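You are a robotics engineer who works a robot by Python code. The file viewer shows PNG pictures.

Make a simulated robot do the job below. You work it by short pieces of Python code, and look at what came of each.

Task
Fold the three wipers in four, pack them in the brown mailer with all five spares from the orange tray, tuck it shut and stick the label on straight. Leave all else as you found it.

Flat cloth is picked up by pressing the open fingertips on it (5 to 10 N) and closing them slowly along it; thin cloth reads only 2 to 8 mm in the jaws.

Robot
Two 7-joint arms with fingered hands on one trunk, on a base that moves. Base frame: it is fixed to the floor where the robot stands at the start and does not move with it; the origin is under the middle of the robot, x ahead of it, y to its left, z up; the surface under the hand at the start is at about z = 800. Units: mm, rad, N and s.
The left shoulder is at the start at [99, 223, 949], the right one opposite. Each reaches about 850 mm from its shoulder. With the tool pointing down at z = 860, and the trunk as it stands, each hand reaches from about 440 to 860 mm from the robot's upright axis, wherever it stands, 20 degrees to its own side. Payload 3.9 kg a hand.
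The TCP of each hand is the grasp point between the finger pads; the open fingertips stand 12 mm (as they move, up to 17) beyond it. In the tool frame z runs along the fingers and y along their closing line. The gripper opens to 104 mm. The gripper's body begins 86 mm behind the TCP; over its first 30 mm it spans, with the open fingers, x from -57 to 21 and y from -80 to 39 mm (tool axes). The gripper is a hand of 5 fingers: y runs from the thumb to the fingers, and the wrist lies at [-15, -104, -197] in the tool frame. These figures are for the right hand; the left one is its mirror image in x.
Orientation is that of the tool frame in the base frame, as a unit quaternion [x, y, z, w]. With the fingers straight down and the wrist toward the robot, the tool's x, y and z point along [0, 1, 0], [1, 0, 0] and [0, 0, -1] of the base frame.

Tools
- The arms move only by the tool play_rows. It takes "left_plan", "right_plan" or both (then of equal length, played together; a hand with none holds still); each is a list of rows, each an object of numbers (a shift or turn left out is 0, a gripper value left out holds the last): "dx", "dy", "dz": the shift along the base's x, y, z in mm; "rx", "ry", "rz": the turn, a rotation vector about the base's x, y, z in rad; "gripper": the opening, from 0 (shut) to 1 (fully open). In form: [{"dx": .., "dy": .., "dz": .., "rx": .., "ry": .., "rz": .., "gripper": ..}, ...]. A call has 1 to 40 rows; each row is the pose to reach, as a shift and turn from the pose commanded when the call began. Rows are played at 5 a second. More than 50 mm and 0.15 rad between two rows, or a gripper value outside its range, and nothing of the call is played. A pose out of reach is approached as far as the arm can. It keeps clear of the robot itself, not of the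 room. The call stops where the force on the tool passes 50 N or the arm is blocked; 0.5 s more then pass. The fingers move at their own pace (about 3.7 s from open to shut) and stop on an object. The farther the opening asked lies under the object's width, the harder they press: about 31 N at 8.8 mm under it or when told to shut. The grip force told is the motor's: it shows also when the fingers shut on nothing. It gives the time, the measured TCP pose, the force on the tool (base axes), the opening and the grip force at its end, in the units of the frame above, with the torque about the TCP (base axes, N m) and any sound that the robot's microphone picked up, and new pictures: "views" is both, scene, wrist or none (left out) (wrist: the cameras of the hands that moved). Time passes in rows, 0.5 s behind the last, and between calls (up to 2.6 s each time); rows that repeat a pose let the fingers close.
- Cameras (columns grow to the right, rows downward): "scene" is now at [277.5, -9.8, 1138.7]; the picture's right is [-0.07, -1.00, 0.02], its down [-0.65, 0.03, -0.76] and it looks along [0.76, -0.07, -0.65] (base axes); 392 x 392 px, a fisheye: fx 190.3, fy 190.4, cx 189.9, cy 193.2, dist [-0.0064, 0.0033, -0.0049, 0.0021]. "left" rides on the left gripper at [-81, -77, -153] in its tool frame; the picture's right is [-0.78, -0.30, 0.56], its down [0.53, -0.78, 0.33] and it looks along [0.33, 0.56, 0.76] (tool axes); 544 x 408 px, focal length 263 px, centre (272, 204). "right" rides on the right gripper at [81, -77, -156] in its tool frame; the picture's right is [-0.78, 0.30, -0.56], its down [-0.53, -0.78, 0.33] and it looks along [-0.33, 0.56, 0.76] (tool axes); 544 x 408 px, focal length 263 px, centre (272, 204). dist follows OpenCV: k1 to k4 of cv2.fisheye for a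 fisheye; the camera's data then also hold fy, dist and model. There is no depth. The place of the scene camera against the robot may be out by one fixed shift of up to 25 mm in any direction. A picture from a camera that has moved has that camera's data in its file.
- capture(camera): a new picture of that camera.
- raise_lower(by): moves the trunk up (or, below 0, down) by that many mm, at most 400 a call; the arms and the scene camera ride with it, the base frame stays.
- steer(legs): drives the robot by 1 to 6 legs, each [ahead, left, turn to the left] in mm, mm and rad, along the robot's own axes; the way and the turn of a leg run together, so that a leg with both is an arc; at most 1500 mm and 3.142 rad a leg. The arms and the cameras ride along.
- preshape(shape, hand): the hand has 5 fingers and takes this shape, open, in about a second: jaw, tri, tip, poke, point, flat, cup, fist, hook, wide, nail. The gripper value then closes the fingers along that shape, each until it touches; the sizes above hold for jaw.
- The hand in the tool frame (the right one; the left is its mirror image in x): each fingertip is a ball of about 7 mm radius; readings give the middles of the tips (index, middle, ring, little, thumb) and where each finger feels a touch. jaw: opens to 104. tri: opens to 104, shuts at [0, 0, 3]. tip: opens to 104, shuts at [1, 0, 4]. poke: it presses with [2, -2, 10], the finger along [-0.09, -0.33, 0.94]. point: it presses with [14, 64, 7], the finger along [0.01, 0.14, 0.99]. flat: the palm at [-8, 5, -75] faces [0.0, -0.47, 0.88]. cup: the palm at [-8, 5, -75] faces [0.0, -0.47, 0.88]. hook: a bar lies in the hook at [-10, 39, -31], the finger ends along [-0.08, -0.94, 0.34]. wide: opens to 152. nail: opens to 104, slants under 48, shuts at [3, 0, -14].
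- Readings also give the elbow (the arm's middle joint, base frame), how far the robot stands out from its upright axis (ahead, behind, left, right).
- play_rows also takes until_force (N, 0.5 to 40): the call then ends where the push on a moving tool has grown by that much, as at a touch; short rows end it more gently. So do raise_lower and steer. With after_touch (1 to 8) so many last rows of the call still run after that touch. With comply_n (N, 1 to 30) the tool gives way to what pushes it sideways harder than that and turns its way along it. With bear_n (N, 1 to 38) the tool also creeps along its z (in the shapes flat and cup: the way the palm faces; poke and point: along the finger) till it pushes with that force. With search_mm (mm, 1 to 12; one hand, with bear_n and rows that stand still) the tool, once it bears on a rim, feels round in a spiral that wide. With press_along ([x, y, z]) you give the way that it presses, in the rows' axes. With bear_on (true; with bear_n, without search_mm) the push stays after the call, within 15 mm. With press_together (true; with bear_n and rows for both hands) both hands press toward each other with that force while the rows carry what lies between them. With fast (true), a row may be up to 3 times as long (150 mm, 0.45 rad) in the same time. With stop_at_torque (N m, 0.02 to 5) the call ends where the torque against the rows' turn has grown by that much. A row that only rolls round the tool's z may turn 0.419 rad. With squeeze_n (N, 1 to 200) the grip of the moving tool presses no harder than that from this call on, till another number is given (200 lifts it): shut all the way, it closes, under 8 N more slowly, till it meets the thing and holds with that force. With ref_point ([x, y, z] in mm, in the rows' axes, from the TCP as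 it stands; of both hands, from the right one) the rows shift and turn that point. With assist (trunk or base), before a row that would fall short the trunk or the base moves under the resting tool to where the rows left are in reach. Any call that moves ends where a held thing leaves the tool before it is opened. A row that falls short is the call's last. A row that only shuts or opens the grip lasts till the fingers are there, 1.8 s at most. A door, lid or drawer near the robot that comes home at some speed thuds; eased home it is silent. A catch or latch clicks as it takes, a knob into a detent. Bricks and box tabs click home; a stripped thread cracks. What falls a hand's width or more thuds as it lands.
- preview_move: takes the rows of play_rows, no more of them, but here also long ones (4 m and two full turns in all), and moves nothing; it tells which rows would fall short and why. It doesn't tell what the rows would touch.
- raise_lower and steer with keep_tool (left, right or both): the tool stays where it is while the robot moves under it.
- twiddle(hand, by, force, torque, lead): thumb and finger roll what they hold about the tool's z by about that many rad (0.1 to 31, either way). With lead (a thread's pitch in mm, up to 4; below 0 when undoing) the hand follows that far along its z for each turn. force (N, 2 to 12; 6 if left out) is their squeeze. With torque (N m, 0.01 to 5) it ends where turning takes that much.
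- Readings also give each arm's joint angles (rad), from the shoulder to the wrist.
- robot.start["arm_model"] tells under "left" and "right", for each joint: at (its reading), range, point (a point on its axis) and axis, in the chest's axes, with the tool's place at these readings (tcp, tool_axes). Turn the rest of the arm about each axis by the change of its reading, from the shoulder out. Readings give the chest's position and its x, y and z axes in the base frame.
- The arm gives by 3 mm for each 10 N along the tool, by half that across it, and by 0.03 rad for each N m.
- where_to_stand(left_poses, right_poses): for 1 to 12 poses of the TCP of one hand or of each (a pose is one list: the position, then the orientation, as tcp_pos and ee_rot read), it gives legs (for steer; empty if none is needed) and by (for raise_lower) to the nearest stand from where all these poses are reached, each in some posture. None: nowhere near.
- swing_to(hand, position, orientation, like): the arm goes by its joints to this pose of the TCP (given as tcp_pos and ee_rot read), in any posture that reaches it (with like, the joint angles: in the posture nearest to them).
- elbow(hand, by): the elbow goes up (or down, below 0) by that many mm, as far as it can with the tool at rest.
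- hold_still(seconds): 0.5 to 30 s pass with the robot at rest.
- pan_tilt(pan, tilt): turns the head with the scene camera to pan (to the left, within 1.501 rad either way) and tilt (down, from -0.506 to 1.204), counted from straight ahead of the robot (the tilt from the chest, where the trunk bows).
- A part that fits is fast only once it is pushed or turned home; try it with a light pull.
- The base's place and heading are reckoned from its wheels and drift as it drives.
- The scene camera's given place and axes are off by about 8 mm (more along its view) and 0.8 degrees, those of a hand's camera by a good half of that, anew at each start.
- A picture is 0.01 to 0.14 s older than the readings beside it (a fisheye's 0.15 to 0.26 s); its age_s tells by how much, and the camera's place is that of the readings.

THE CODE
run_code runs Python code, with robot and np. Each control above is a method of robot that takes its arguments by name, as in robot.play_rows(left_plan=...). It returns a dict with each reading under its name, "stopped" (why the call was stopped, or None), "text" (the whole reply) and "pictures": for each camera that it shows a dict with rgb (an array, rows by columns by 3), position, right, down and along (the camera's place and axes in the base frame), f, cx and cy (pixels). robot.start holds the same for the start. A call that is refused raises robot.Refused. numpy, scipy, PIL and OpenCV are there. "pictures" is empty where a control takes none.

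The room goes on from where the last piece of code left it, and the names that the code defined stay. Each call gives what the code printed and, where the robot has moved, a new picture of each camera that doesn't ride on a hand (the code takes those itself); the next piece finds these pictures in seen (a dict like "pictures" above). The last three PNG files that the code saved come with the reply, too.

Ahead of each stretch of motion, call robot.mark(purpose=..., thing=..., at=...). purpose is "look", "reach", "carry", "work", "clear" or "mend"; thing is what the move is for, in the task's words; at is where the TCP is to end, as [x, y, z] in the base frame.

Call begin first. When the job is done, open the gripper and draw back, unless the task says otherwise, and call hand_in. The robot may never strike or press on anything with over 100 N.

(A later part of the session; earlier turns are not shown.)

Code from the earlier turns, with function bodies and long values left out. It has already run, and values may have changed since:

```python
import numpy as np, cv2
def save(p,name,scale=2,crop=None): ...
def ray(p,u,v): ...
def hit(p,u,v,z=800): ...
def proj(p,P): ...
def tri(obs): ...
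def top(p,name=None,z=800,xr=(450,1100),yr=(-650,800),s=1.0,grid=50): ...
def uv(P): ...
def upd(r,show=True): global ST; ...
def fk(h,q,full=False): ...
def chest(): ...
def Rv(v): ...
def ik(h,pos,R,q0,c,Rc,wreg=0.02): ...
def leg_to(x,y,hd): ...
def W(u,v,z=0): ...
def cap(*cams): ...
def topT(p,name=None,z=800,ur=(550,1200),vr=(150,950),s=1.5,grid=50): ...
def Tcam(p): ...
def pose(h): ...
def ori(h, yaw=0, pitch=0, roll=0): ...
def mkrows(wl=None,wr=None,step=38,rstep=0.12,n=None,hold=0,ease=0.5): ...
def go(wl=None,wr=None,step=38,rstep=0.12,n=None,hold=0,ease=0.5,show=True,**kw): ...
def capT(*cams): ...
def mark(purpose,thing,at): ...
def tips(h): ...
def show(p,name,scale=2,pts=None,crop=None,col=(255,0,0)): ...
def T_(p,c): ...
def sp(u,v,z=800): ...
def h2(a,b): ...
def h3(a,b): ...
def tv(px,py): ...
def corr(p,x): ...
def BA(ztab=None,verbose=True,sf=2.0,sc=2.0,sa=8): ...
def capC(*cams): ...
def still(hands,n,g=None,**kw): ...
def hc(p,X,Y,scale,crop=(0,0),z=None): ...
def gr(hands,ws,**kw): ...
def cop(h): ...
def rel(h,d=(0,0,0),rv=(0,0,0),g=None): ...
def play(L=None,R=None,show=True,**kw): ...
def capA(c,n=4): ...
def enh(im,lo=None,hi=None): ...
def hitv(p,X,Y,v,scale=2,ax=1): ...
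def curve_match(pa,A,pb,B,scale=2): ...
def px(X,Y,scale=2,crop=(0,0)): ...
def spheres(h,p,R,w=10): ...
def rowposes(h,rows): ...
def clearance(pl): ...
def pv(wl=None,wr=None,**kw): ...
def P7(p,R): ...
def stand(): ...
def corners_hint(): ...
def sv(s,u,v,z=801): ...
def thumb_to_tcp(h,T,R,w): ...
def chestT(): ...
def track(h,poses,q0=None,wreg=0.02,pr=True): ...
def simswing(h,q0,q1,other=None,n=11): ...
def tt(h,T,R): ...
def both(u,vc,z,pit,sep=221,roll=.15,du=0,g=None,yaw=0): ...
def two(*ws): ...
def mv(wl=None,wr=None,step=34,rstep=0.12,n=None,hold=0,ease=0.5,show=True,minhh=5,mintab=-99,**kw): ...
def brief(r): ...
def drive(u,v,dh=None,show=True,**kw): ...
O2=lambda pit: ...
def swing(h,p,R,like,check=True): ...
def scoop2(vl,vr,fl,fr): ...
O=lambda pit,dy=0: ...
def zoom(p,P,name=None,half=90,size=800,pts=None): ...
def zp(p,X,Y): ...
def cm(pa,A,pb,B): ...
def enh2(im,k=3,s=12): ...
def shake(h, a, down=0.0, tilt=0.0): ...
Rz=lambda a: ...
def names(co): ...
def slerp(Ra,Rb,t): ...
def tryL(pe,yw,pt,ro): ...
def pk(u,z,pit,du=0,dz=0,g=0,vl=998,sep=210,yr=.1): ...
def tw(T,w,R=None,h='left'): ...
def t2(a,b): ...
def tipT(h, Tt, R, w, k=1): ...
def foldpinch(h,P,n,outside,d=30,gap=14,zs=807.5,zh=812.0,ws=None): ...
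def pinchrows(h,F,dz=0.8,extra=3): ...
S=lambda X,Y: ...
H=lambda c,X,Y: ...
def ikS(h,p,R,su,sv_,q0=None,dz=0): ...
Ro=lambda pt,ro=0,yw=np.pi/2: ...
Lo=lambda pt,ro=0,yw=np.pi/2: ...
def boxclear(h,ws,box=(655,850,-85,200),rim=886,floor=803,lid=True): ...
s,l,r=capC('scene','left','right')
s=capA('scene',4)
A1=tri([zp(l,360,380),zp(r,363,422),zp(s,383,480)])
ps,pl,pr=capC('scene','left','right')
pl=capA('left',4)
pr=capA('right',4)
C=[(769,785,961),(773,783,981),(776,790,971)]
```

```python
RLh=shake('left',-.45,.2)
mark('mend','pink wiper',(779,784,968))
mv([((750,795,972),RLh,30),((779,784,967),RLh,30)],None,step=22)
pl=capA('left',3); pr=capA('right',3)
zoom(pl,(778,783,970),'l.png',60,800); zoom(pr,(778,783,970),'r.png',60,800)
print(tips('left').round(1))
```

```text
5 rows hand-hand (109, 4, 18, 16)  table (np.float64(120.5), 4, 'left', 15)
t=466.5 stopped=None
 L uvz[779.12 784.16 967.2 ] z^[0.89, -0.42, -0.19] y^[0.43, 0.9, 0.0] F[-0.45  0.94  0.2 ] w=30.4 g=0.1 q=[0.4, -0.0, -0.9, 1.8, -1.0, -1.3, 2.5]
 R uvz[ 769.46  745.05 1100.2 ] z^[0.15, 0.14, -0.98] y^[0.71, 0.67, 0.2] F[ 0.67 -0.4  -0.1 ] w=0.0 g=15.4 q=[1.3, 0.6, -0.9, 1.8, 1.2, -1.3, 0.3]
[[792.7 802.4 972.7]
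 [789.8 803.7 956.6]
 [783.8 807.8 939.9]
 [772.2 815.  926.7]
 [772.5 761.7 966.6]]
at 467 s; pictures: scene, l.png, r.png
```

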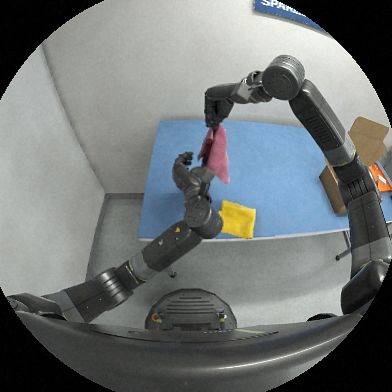

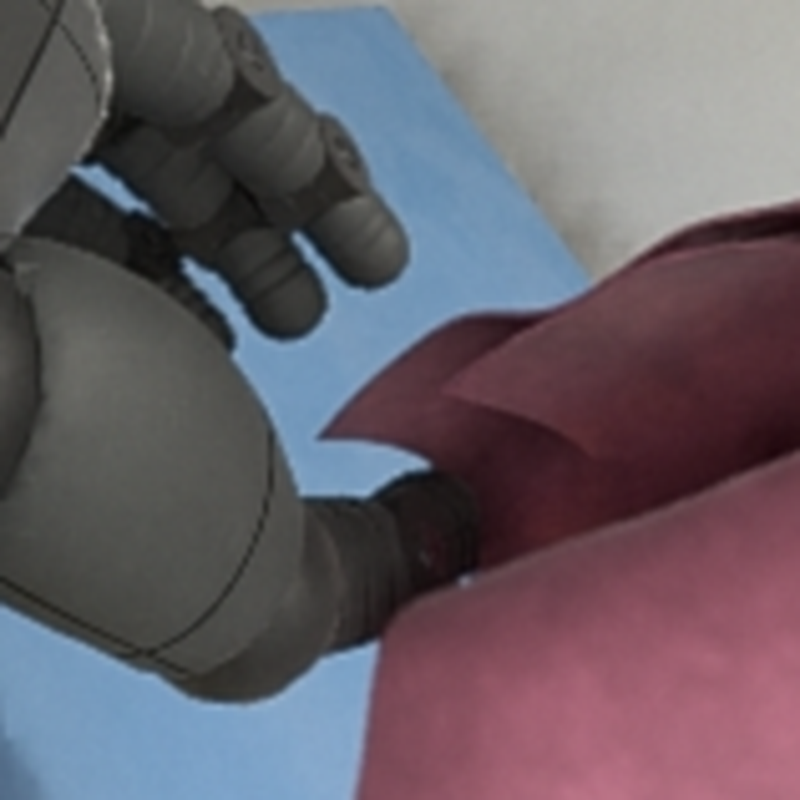

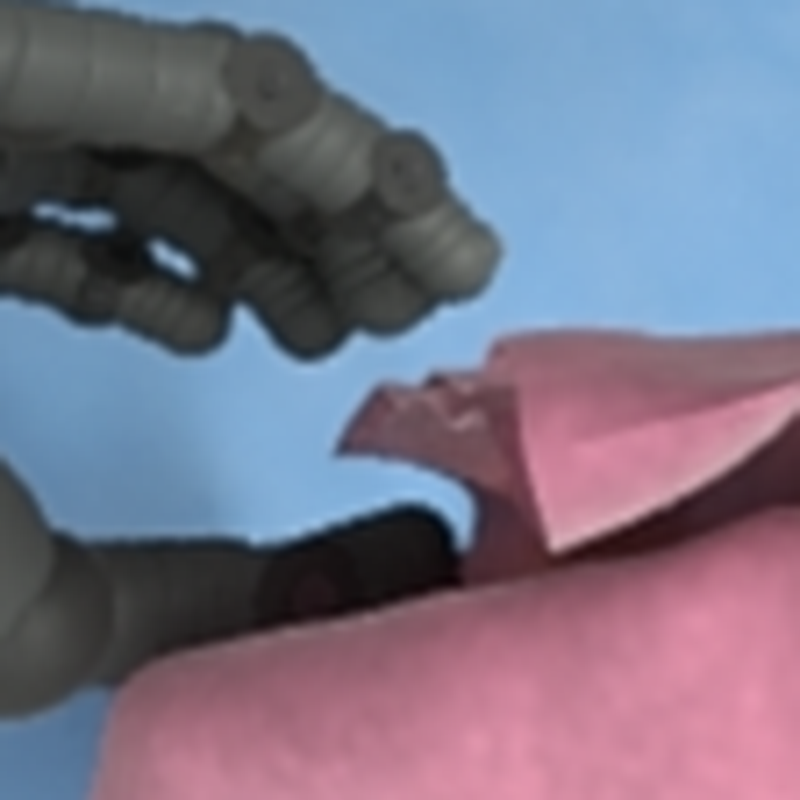

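```python
P,res=tri([zp(pl,317,437),zp(pr,335,453)]); print(P.round(1),res)
p,R=pose('left'); print('tool',(R.T@(P-p)).round(1))
P2,res=tri([zp(pl,442,392),zp(pr,405,400)]); print(P2.round(1),res,(R.T@(P2-p)).round(1))
P3,res=tri([zp(pl,432,465),zp(pr,472,495)]); print(P3.round(1),res,(R.T@(P3-p)).round(1))
```

```text
[772.1 784.  957.1] [2.4619334626360114, 2.462044908233463]
tool [11.1 -3.2 -4.2]
[773.2 781.1 979.9] [0.3720570073399159, 0.37203653214057913] [-11.7  -5.3  -6.5]
[788.8 770.3 960.3] [2.7312968106045448, 2.73141749814585] [ 3.9 -8.3 15.8]
at 467 s; pictures: none, as the robot has not moved
```

```python
mark('mend','pink wiper',(782,783,966))
rows=[rel('left',(2.7*min(1,i/3),-1.3*min(1,i/3),-0.8*min(1,i/3)),g=0) for i in range(1,8)]
play(rows,None)
pl=capA('left',3); pr=capA('right',3)
zoom(pl,(778,783,970),'l.png',60,800); zoom(pr,(778,783,970),'r.png',60,800)
print(tips('left').round(1))
```

```text
t=469.2 stopped=None
 L uvz[781.89 783.28 965.9 ] z^[0.89, -0.42, -0.19] y^[0.43, 0.9, 0.0] F[0.25 0.95 0.  ] w=0.0 g=31.2 q=[0.4, -0.0, -0.9, 1.8, -1.0, -1.3, 2.5]
 R uvz[ 770.01  744.73 1099.7 ] z^[0.14, 0.14, -0.98] y^[0.71, 0.67, 0.2] F[ 0.75 -0.28 -0.1 ] w=0.0 g=14.7 q=[1.3, 0.6, -0.9, 1.8, 1.2, -1.3, 0.3]
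  > left_mean force: [0.25, 0.99, -0.03]
  > right_mean force: [0.66, -0.52, -0.14]
[[789.2 783.3 972. ]
 [784.2 783.4 954.5]
 [778.2 785.4 938.1]
 [764.6 794.  927.1]
 [784.5 781.6 964.2]]
at 470 s; pictures: scene, l.png, r.png
```

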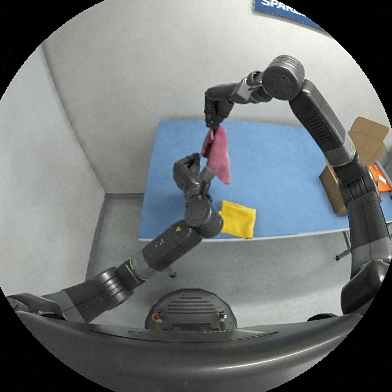

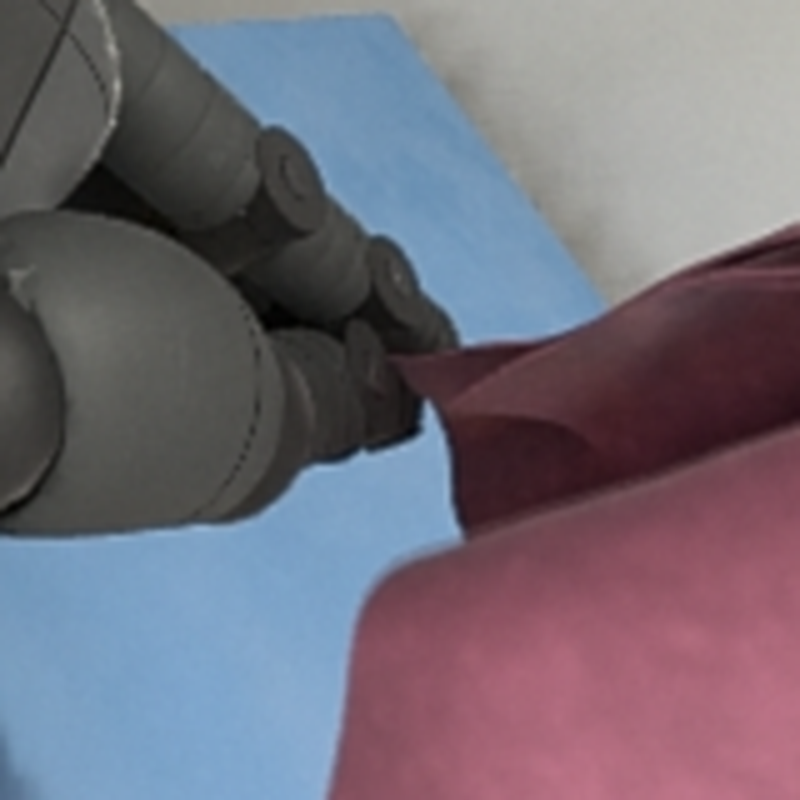

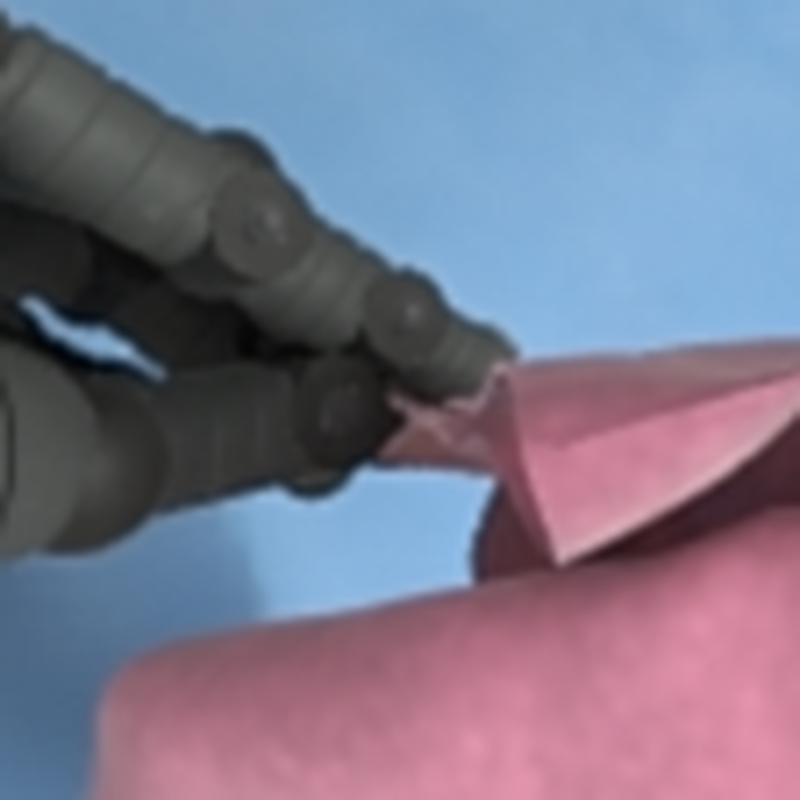

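```python
Rl1=ori('left',.5,.75,.15)
pl0,Rl0=pose('left'); pr0,Rr0=pose('right')
wl=[((778,825,1000),slerp(Rl0,Rl1,.3)),((770,858,1060),slerp(Rl0,Rl1,.65)),((762,868,1125),Rl1)]
Rr1=ori('right',.75,.35,.25)
wr=[((768,745,1098),slerp(Rr0,Rr1,.3)),((765,748,1092),slerp(Rr0,Rr1,.65)),((762,752,1085),Rr1)]
pv(wl,wr,step=30)
for a,b in zip(wl,wr): print(np.linalg.norm(np.array(a[0])-b[0]))
```

```text
16 rows: every row is in reach || hand-hand (82, 10, 12, 12)  table (np.float64(123.5), 0, 'left', 15)
126.90153663372244
114.66908912169835
122.70289320142373
at 470 s; pictures: scene
```

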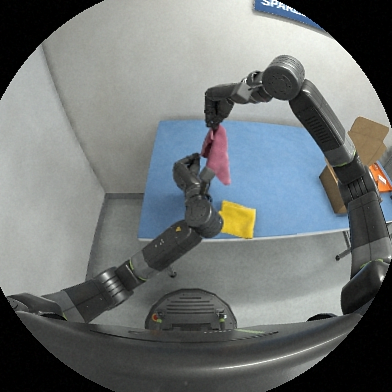

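```python
mark('mend','pink wiper',(762,868,1125))
mv(wl,wr,step=30)
ps,pl,pr=capC('scene','left','right')
show(pl,'l.png',2);show(pr,'r.png',2)
```

```text
16 rows hand-hand (82, 10, 12, 12)  table (np.float64(123.5), 0, 'left', 15)
t=474.6 stopped=None
 L uvz[ 761.08  867.56 1125.9 ] z^[0.52, -0.45, -0.72] y^[0.64, -0.35, 0.68] F[ 0.05  0.31 -0.5 ] w=0.0 g=30.9 q=[1.4, 0.9, -1.2, 2.2, 0.5, -0.7, 1.1]
 R uvz[ 762.    752.47 1084.8 ] z^[0.08, 0.4, -0.91] y^[0.69, 0.64, 0.34] F[1.07 0.27 0.5 ] w=0.0 g=15.4 q=[1.1, 0.7, -0.8, 1.8, 1.3, -1.1, 0.2]
at 475 s; pictures: scene, l.png, r.png
```

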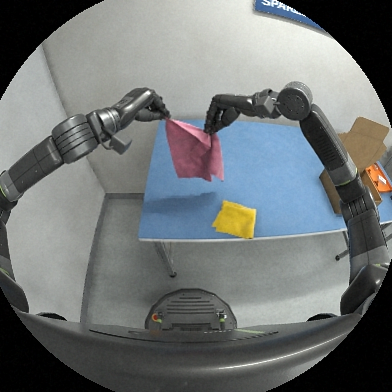

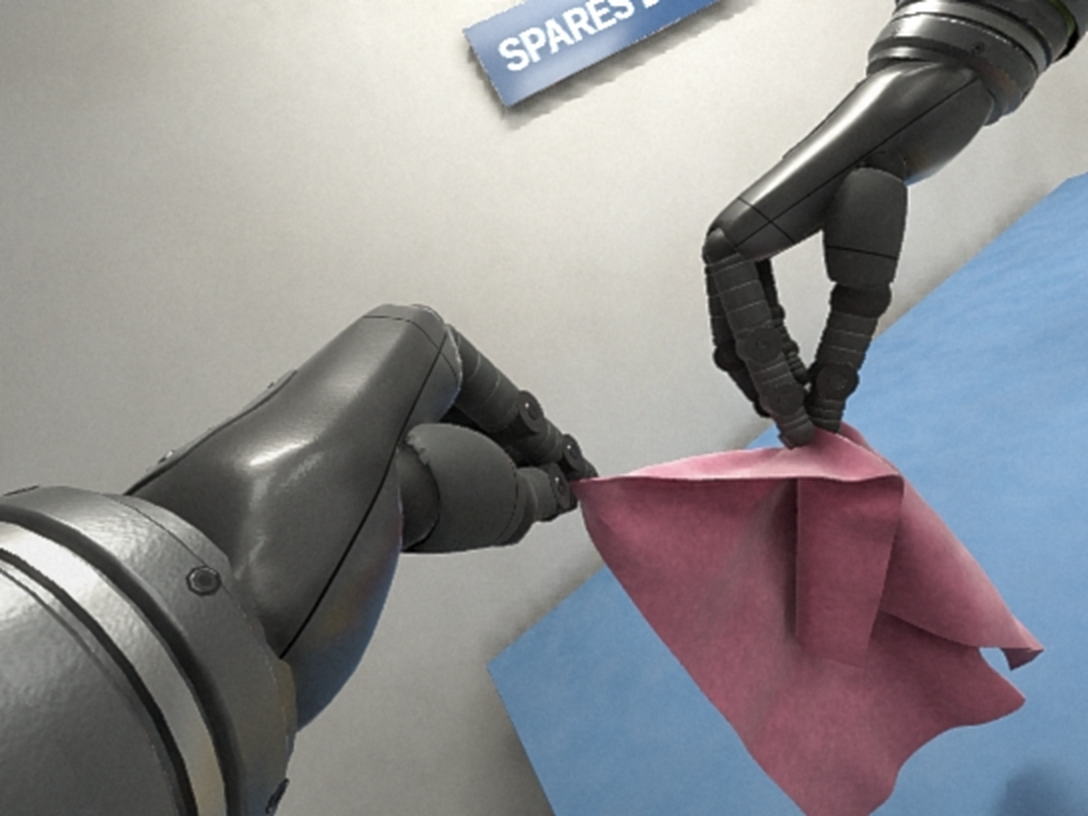

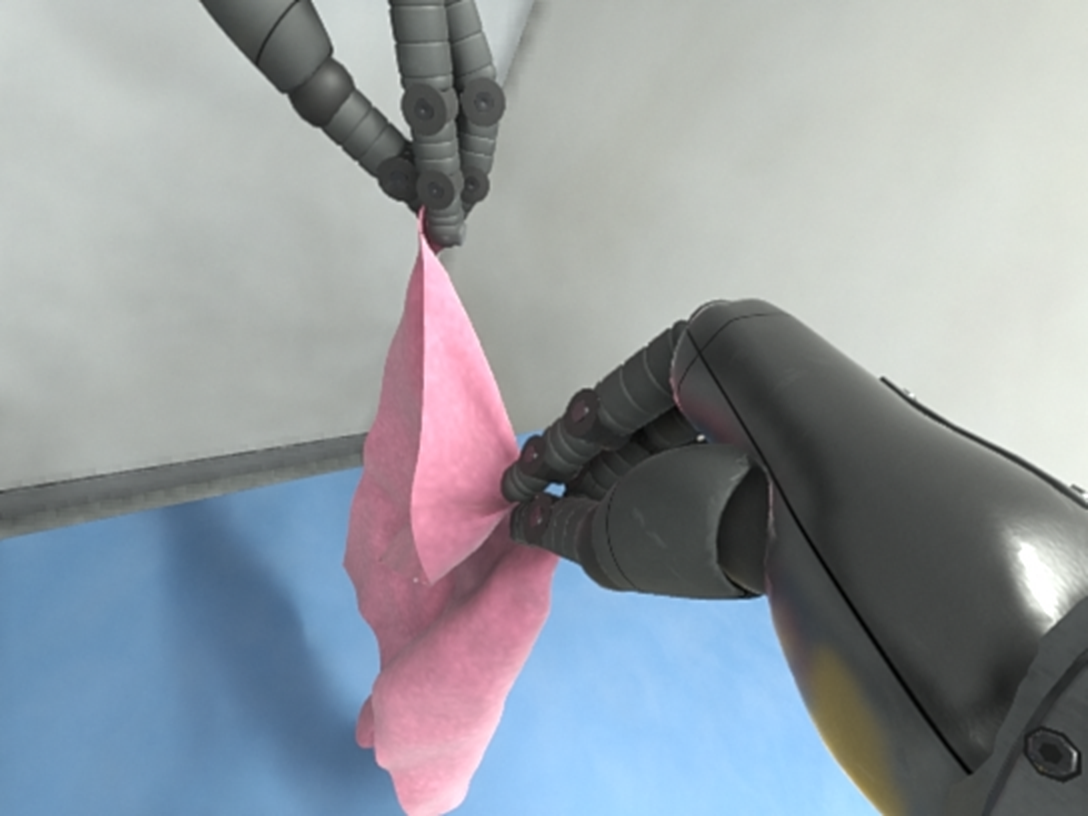

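```python
mark('mend','pink wiper',(672,735,950))
RRh=shake('right',.45,.2); pr0,Rr0=pose('right'); pl0,Rl0=pose('left')
Rl2=ori('left',.5,.6,.1)
wl=[((761,866,1130),Rl0),((761,862,1138),slerp(Rl0,Rl2,.3)),((760,856,1146),slerp(Rl0,Rl2,.7)),((760,850,1150),Rl2)]
wr=[((759,742,1085),Rr0,30),((742,712,1075),slerp(Rr0,RRh,.2),30),((700,705,1010),slerp(Rr0,RRh,.62),30),((672,735,950),RRh,30)]
pv(wl,wr,step=30)
play(None,[rel('right',(0,0,-1.0*i),g=30) for i in range(1,4)],squeeze_n=200)
mv(wl,wr,step=30)
ps,pl,pr=capC('scene','left','right')
show(ps,'s.png',4,crop=(110,90,290,270));show(pl,'l.png',2);show(pr,'r.png',2)
```

```text
19 rows: every row is in reach || hand-hand (88, 0, 12, 9)  table (np.float64(103.5), 18, 'right', 15)
t=476.8 stopped=None
 L uvz[ 761.32  867.9  1125.6 ] z^[0.52, -0.45, -0.72] y^[0.64, -0.35, 0.68] F[-0.01  0.71 -0.3 ] w=0.0 g=30.9 q=[1.4, 0.9, -1.2, 2.2, 0.5, -0.7, 1.1]
 R uvz[ 761.51  751.68 1082.1 ] z^[0.08, 0.4, -0.91] y^[0.69, 0.64, 0.34] F[ 1.15 -0.22  0.3 ] w=29.9 g=0.1 q=[1.1, 0.7, -0.8, 1.8, 1.3, -1.1, 0.2]
19 rows hand-hand (88, 0, 12, 9)  table (np.float64(103.5), 18, 'right', 15)
t=482.8 stopped=None
 L uvz[ 760.67  849.77 1150.  ] z^[0.44, -0.36, -0.82] y^[0.72, -0.4, 0.56] F[ 0.07  0.82 -0.5 ] w=0.0 g=30.3 q=[1.6, 0.8, -1.3, 2.1, 0.8, -0.9, 1.0]
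 R uvz[672.72 735.1  949.7 ] z^[0.88, 0.43, -0.2] y^[0.44, -0.9, 0.0] F[-1.5   1.18 -1.1 ] w=29.9 g=0.1 q=[0.1, 0.3, -0.9, 2.2, -1.0, -1.3, 2.5]
at 483 s; pictures: scene, s.png, l.png, r.png
```

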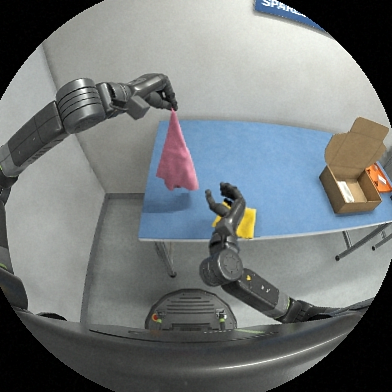

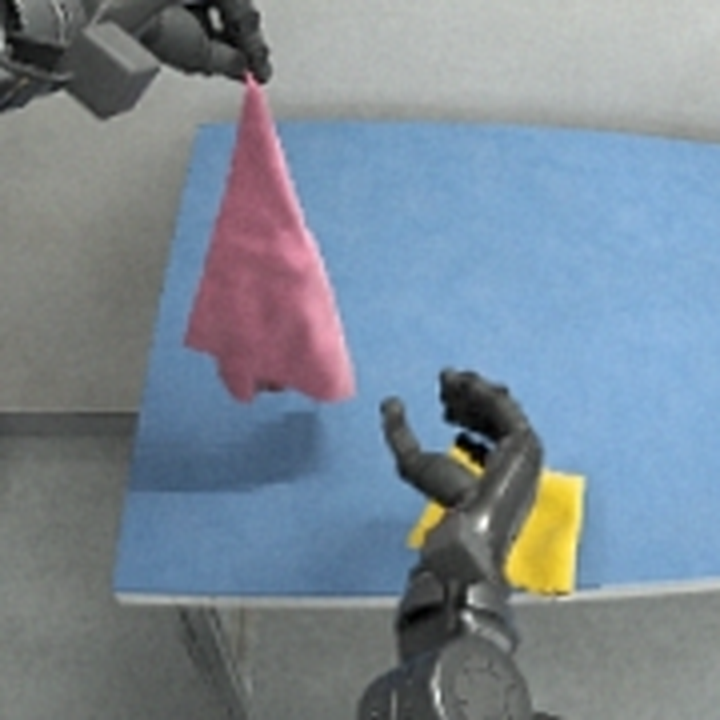

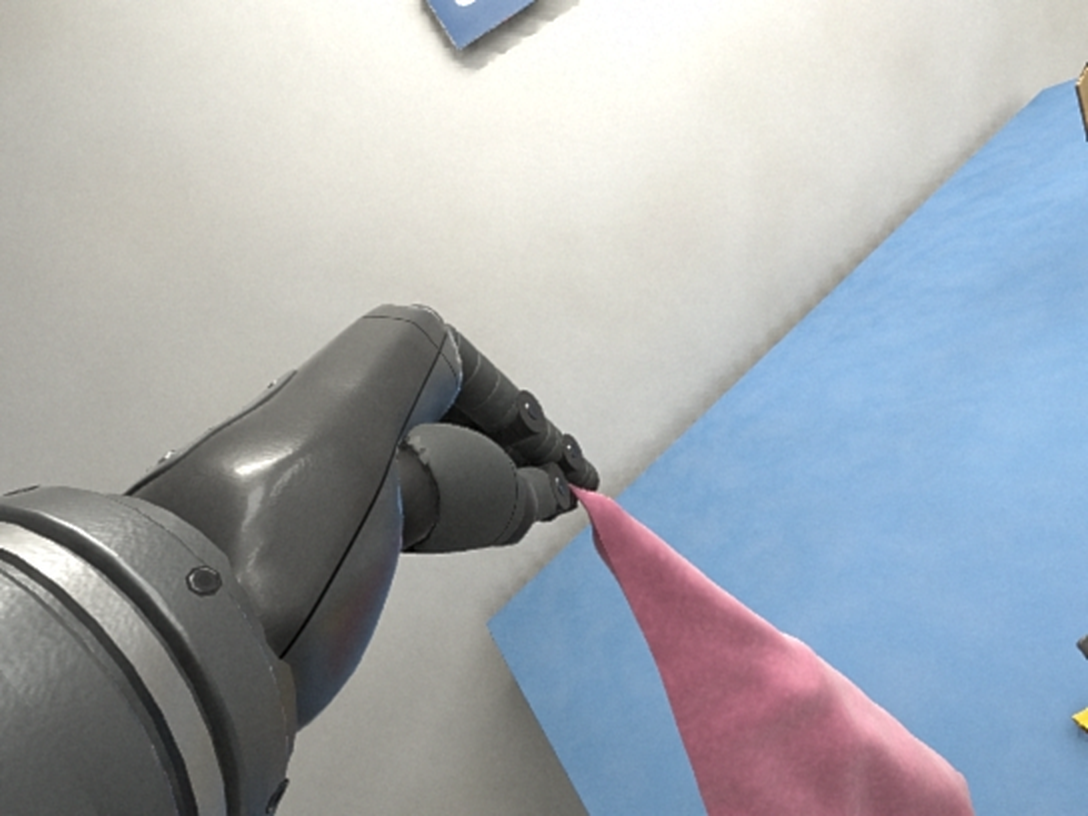

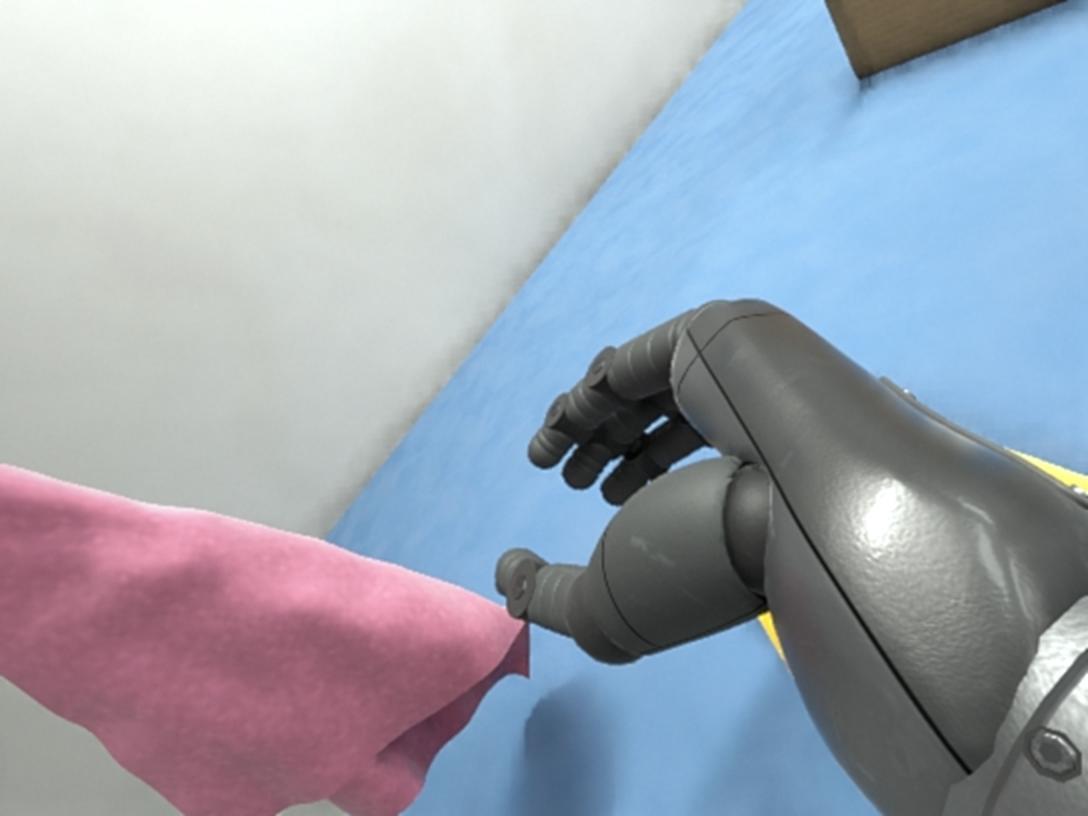

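```python
ps=capA('scene',4); pr=capA('right',3)
S4=lambda X,Y:(ps,110+(X+.5)/4-.5,90+(Y+.5)/4-.5)
g=pose('left')[0]
for a,b in [((355,392),(528,622)),((345,400),(528,677)),((240,400),(400,815))]:
    P,res=tri([S4(*a),H(pr,*b)]); print(P.round(1),np.round(res,1),np.linalg.norm(P-g).round())
# left tip: along the ray at cloth distance 225
d=ray(*S4(187,343)); o=ps['position']
for t in np.arange(380,560,20): P=o+d*t; print(P.round(),np.linalg.norm(P-g).round())
show(ps,'s.png',8,crop=(130,100,230,200)); show(pr,'r.png',3,crop=(0,200,330,408))
```

```text
[737.1 781.  871.8] [1.4 1.4] 288.0
[714.6 793.3 880.8] [8.2 8.2] 279.0
[716.6 872.3 889. ] [1.1 1.1] 266.0
[ 603.  874. 1086.] 172.0
[ 616.  877. 1071.] 167.0
[ 630.  881. 1057.] 164.0
[ 643.  884. 1042.] 164.0
[ 656.  888. 1027.] 166.0
[ 669.  891. 1012.] 171.0
[682. 895. 998.] 177.0
[695. 898. 983.] 186.0
[708. 902. 968.] 196.0
at 483 s; pictures: s.png, r.png
```

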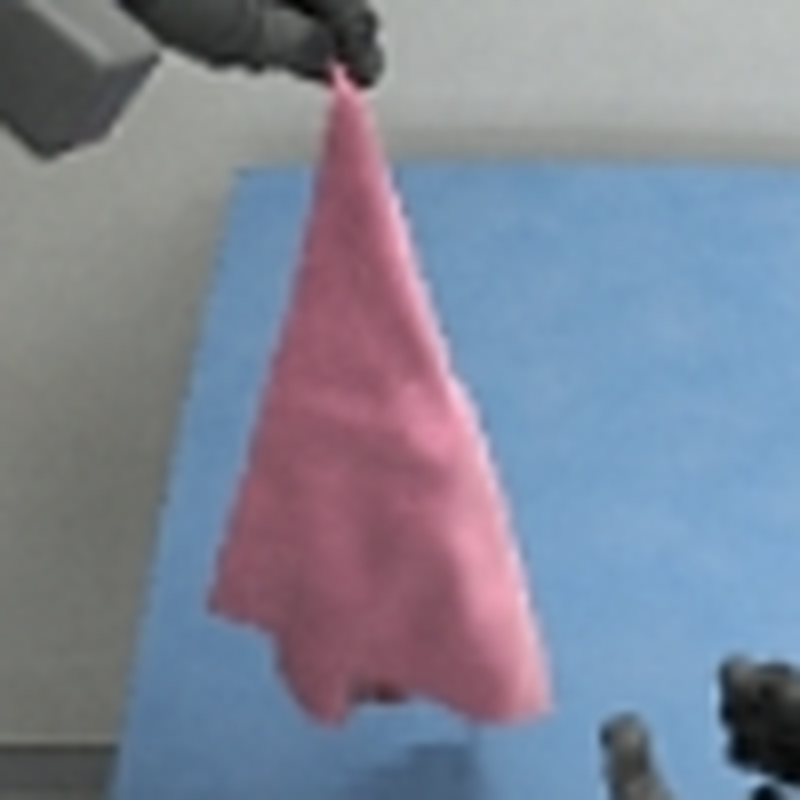

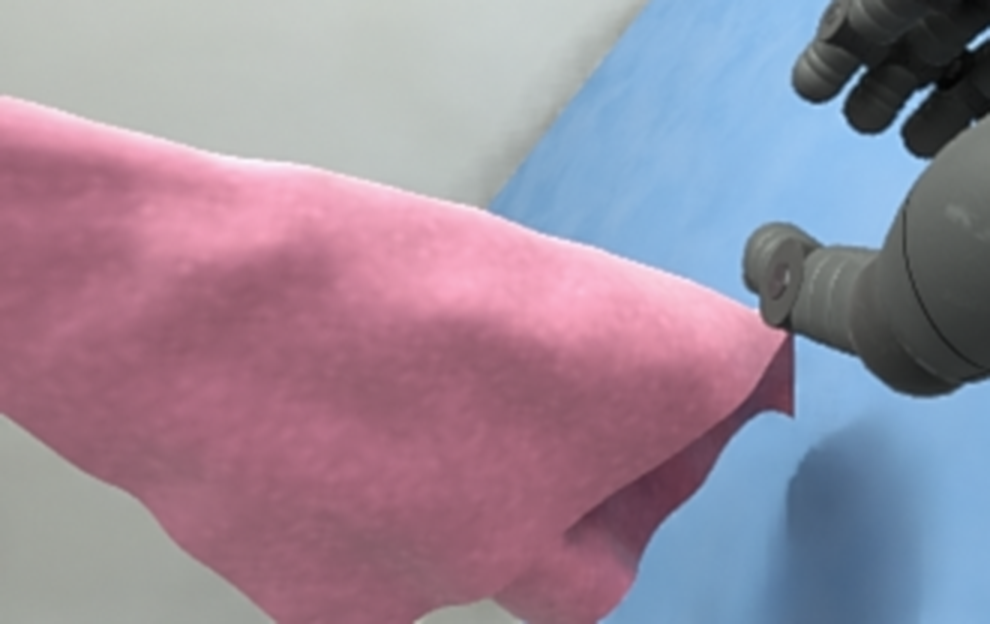

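```python
Rl0=pose('left')[1]
for yw,pt,ro,P in [(-1.3,-.1,.3,(760,850,1140)),(-1.5,-.1,.3,(760,850,1140)),(-1.7,-.2,.3,(760,850,1140)),(-1.5,-.3,.5,(760,850,1140))]:
    Rl3=ori('left',yw,pt,ro)
    wl=[((760,850,1147),ori('left',(.5+yw)/2,.25,.25)),(P,Rl3)]
    print(yw,pt,ro); pv(wl,None,step=30)
```

```text
-1.3 -0.1 0.3
18 rows: every row is in reach || hand-hand (177, 0, 0, 0)  table (np.float64(323.4), 17, 'left', 14)
-1.5 -0.1 0.3
19 rows: every row is in reach || hand-hand (176, 1, 0, 0)  table (np.float64(323.4), 18, 'left', 14)
-1.7 -0.2 0.3
21 rows: every row is in reach || hand-hand (174, 1, 0, 0)  table (np.float64(322.8), 20, 'left', 14)
-1.5 -0.3 0.5
20 rows: every row is in reach || hand-hand (175, 1, 0, 0)  table (np.float64(317.4), 19, 'left', 14)
at 483 s; pictures: scene
```

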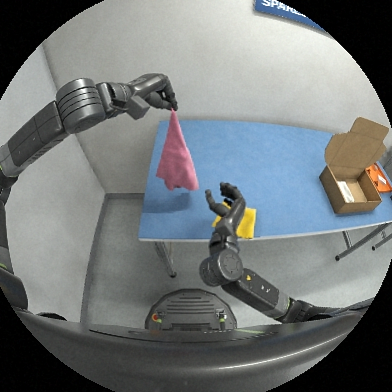

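```python
Rl3=ori('left',-1.5,-.1,.3)
wl=[((760,850,1149),ori('left',-.5,.25,.25)),((760,850,1147),Rl3)]
mark('mend','pink wiper',(760,850,1147))
mv(wl,None,step=30)
ps=capA('scene',4); pr=capA('right',3); pl=capA('left',3)
show(ps,'s.png',6,crop=(120,90,250,220)); show(pr,'r.png',2); show(pl,'l.png',2)
```

```text
19 rows hand-hand (176, 1, 0, 0)  table (np.float64(330.4), 18, 'left', 14)
t=488.0 stopped=None
 L uvz[ 759.57  849.7  1146.3 ] z^[0.28, -0.11, -0.95] y^[0.06, 0.99, -0.1] F[-0.64  0.2  -0.3 ] w=0.0 g=31.0 q=[2.1, 0.1, -1.7, 1.4, 1.6, -2.0, 2.7]
 R uvz[672.45 734.25 949.8 ] z^[0.88, 0.43, -0.2] y^[0.44, -0.9, 0.0] F[-1.32  1.31 -1.  ] w=29.9 g=0.1 q=[0.1, 0.3, -0.9, 2.2, -1.0, -1.3, 2.5]
at 489 s; pictures: scene, s.png, r.png, l.png
```

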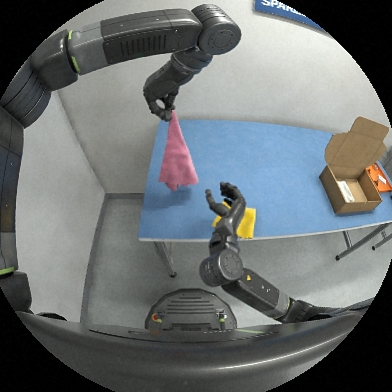

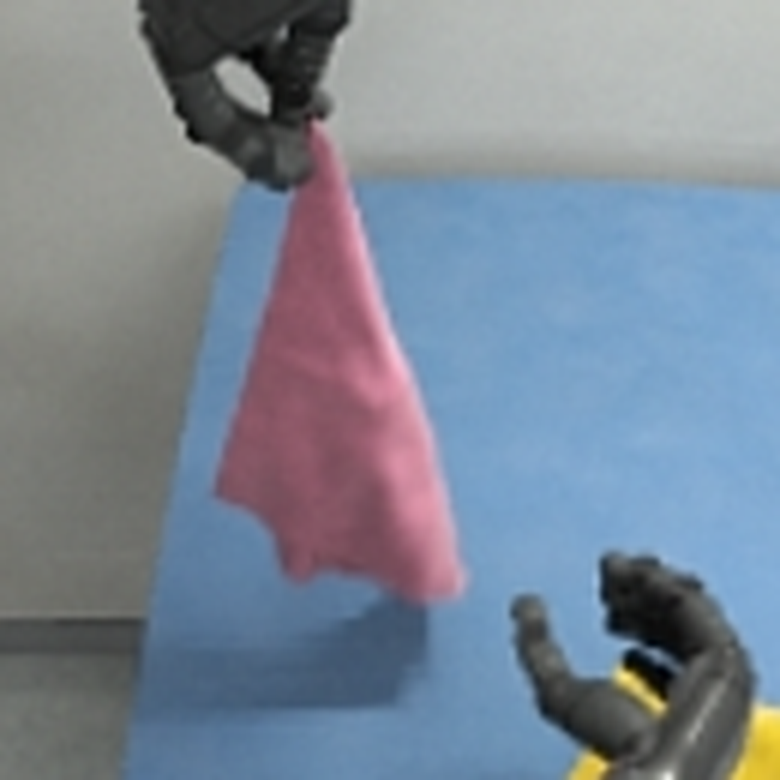

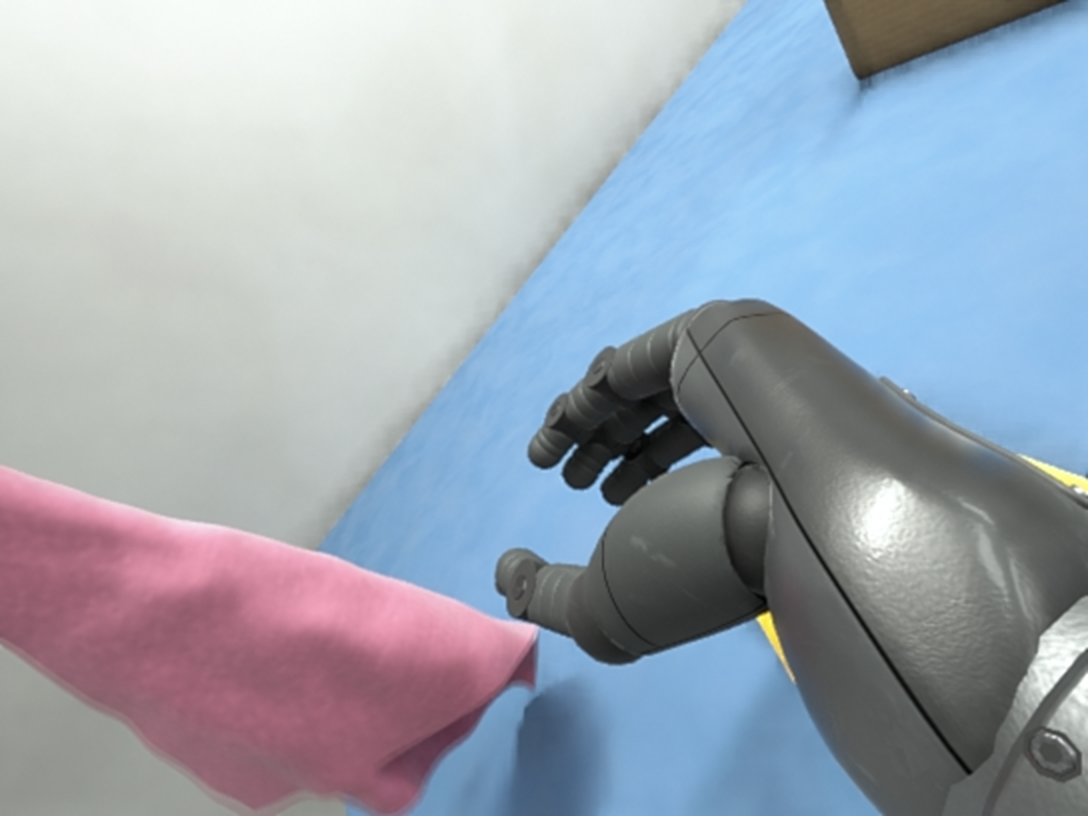

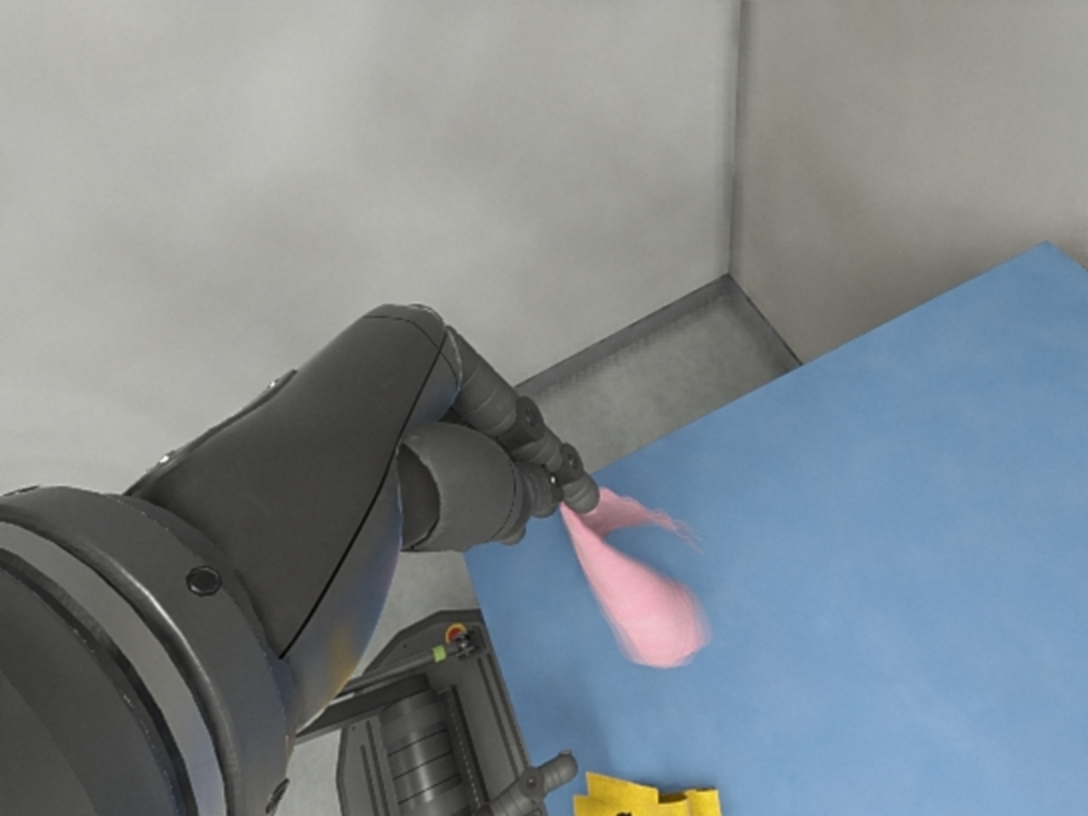

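```python
ps=capA('scene',3); pr=capC('right'); pl=capC('left')
show(ps,'s.png',6,crop=(120,90,250,220)); show(pr,'r.png',2); show(pl,'l.png',6,crop=(250,210,400,360))
```

```text
at 492 s; pictures: s.png, r.png, l.png
```

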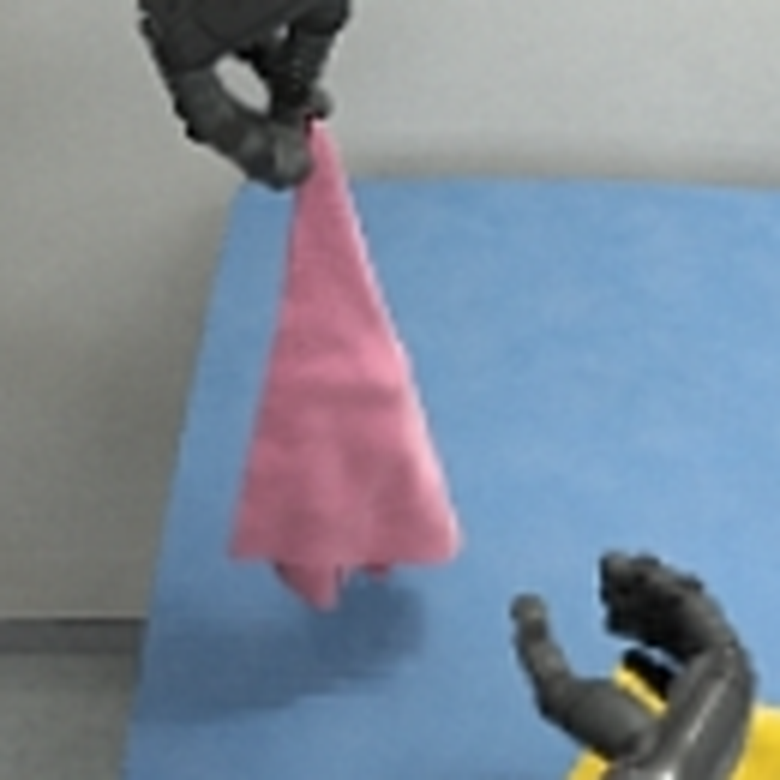

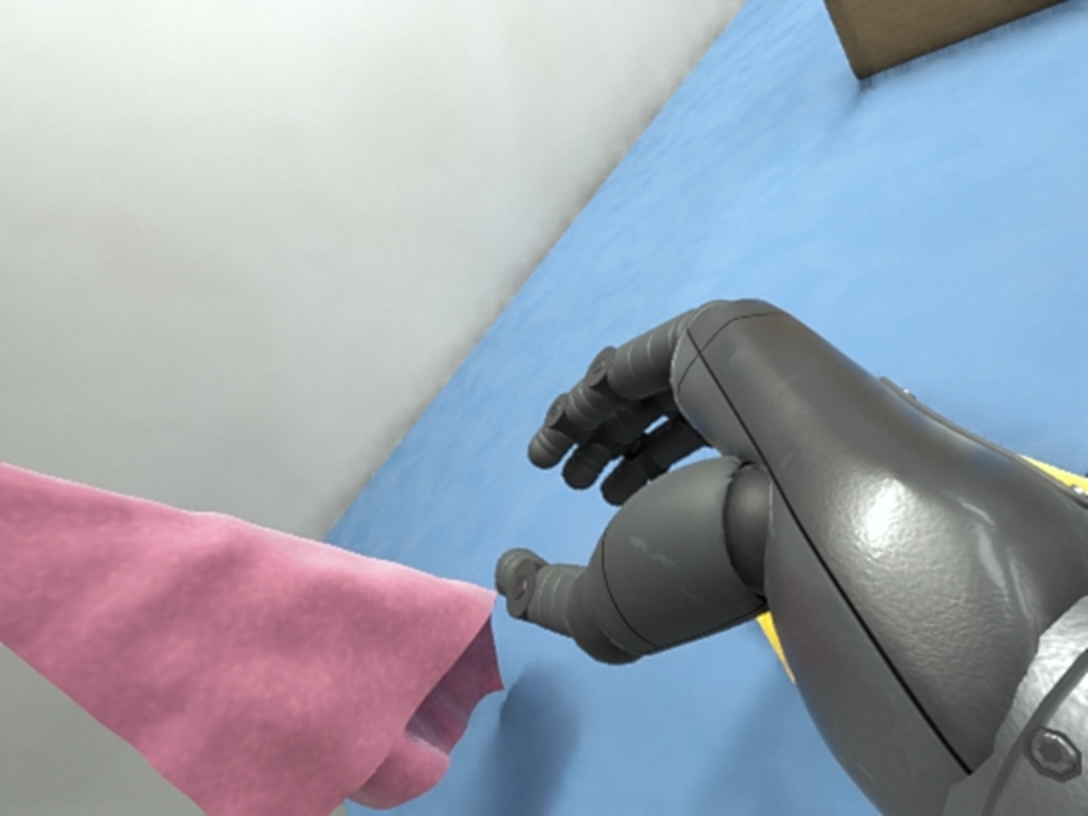

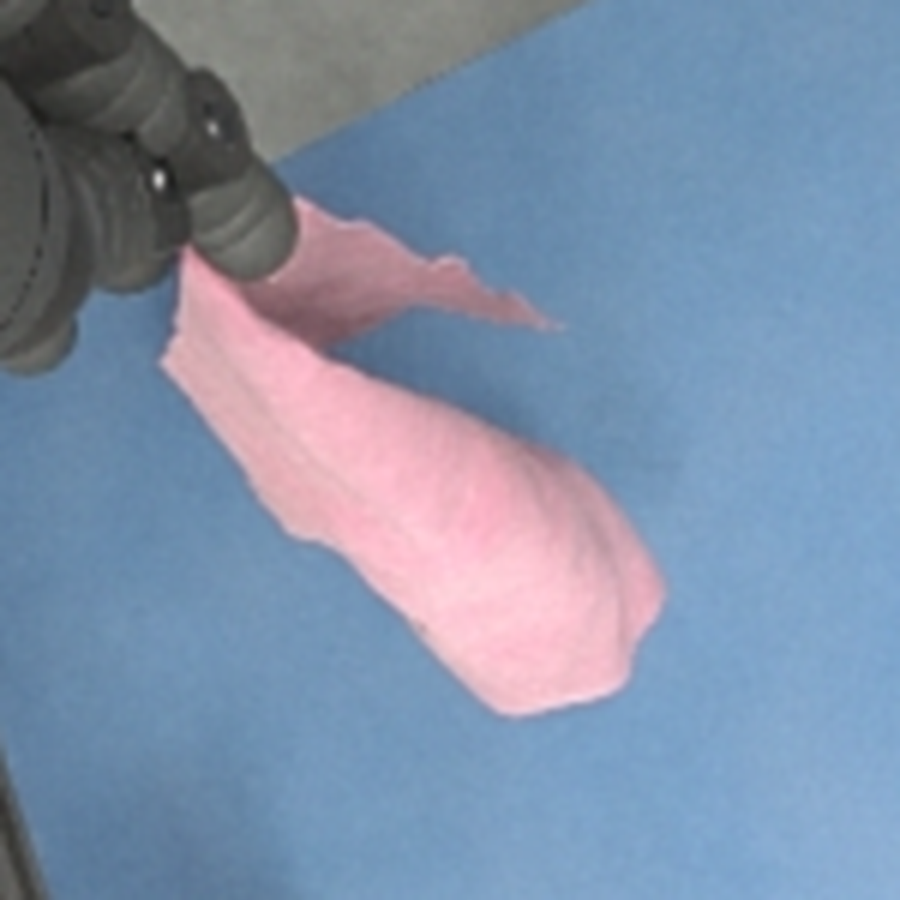

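```python
def onsphere(cam,uv,g,r):
    d=ray(cam,*uv); o=np.array(cam['position']); b=d@(o-g); c=(o-g)@(o-g)-r*r; return o+d*(-b+np.sqrt(b*b-c))
g=pose('left')[0]+np.array([0,0,-4.])
L6=lambda X,Y:(250+(X+.5)/6-.5,210+(Y+.5)/6-.5)
for q,r in [((565,328),228),((665,595),250),((510,712),285),((165,360),240),((300,197),235)]: print(onsphere(pl,L6(*q),g,r).round())
ps=capA('scene',3); pr=capC('right'); pl=capC('left')
show(ps,'s.png',6,crop=(120,90,250,220)); show(pl,'l.png',6,crop=(250,210,400,360))
```

```text
[808. 864. 920.]
[798. 800. 900.]
[748. 792. 863.]
[708. 905. 914.]
[762. 927. 920.]
at 495 s; pictures: s.png, l.png
```

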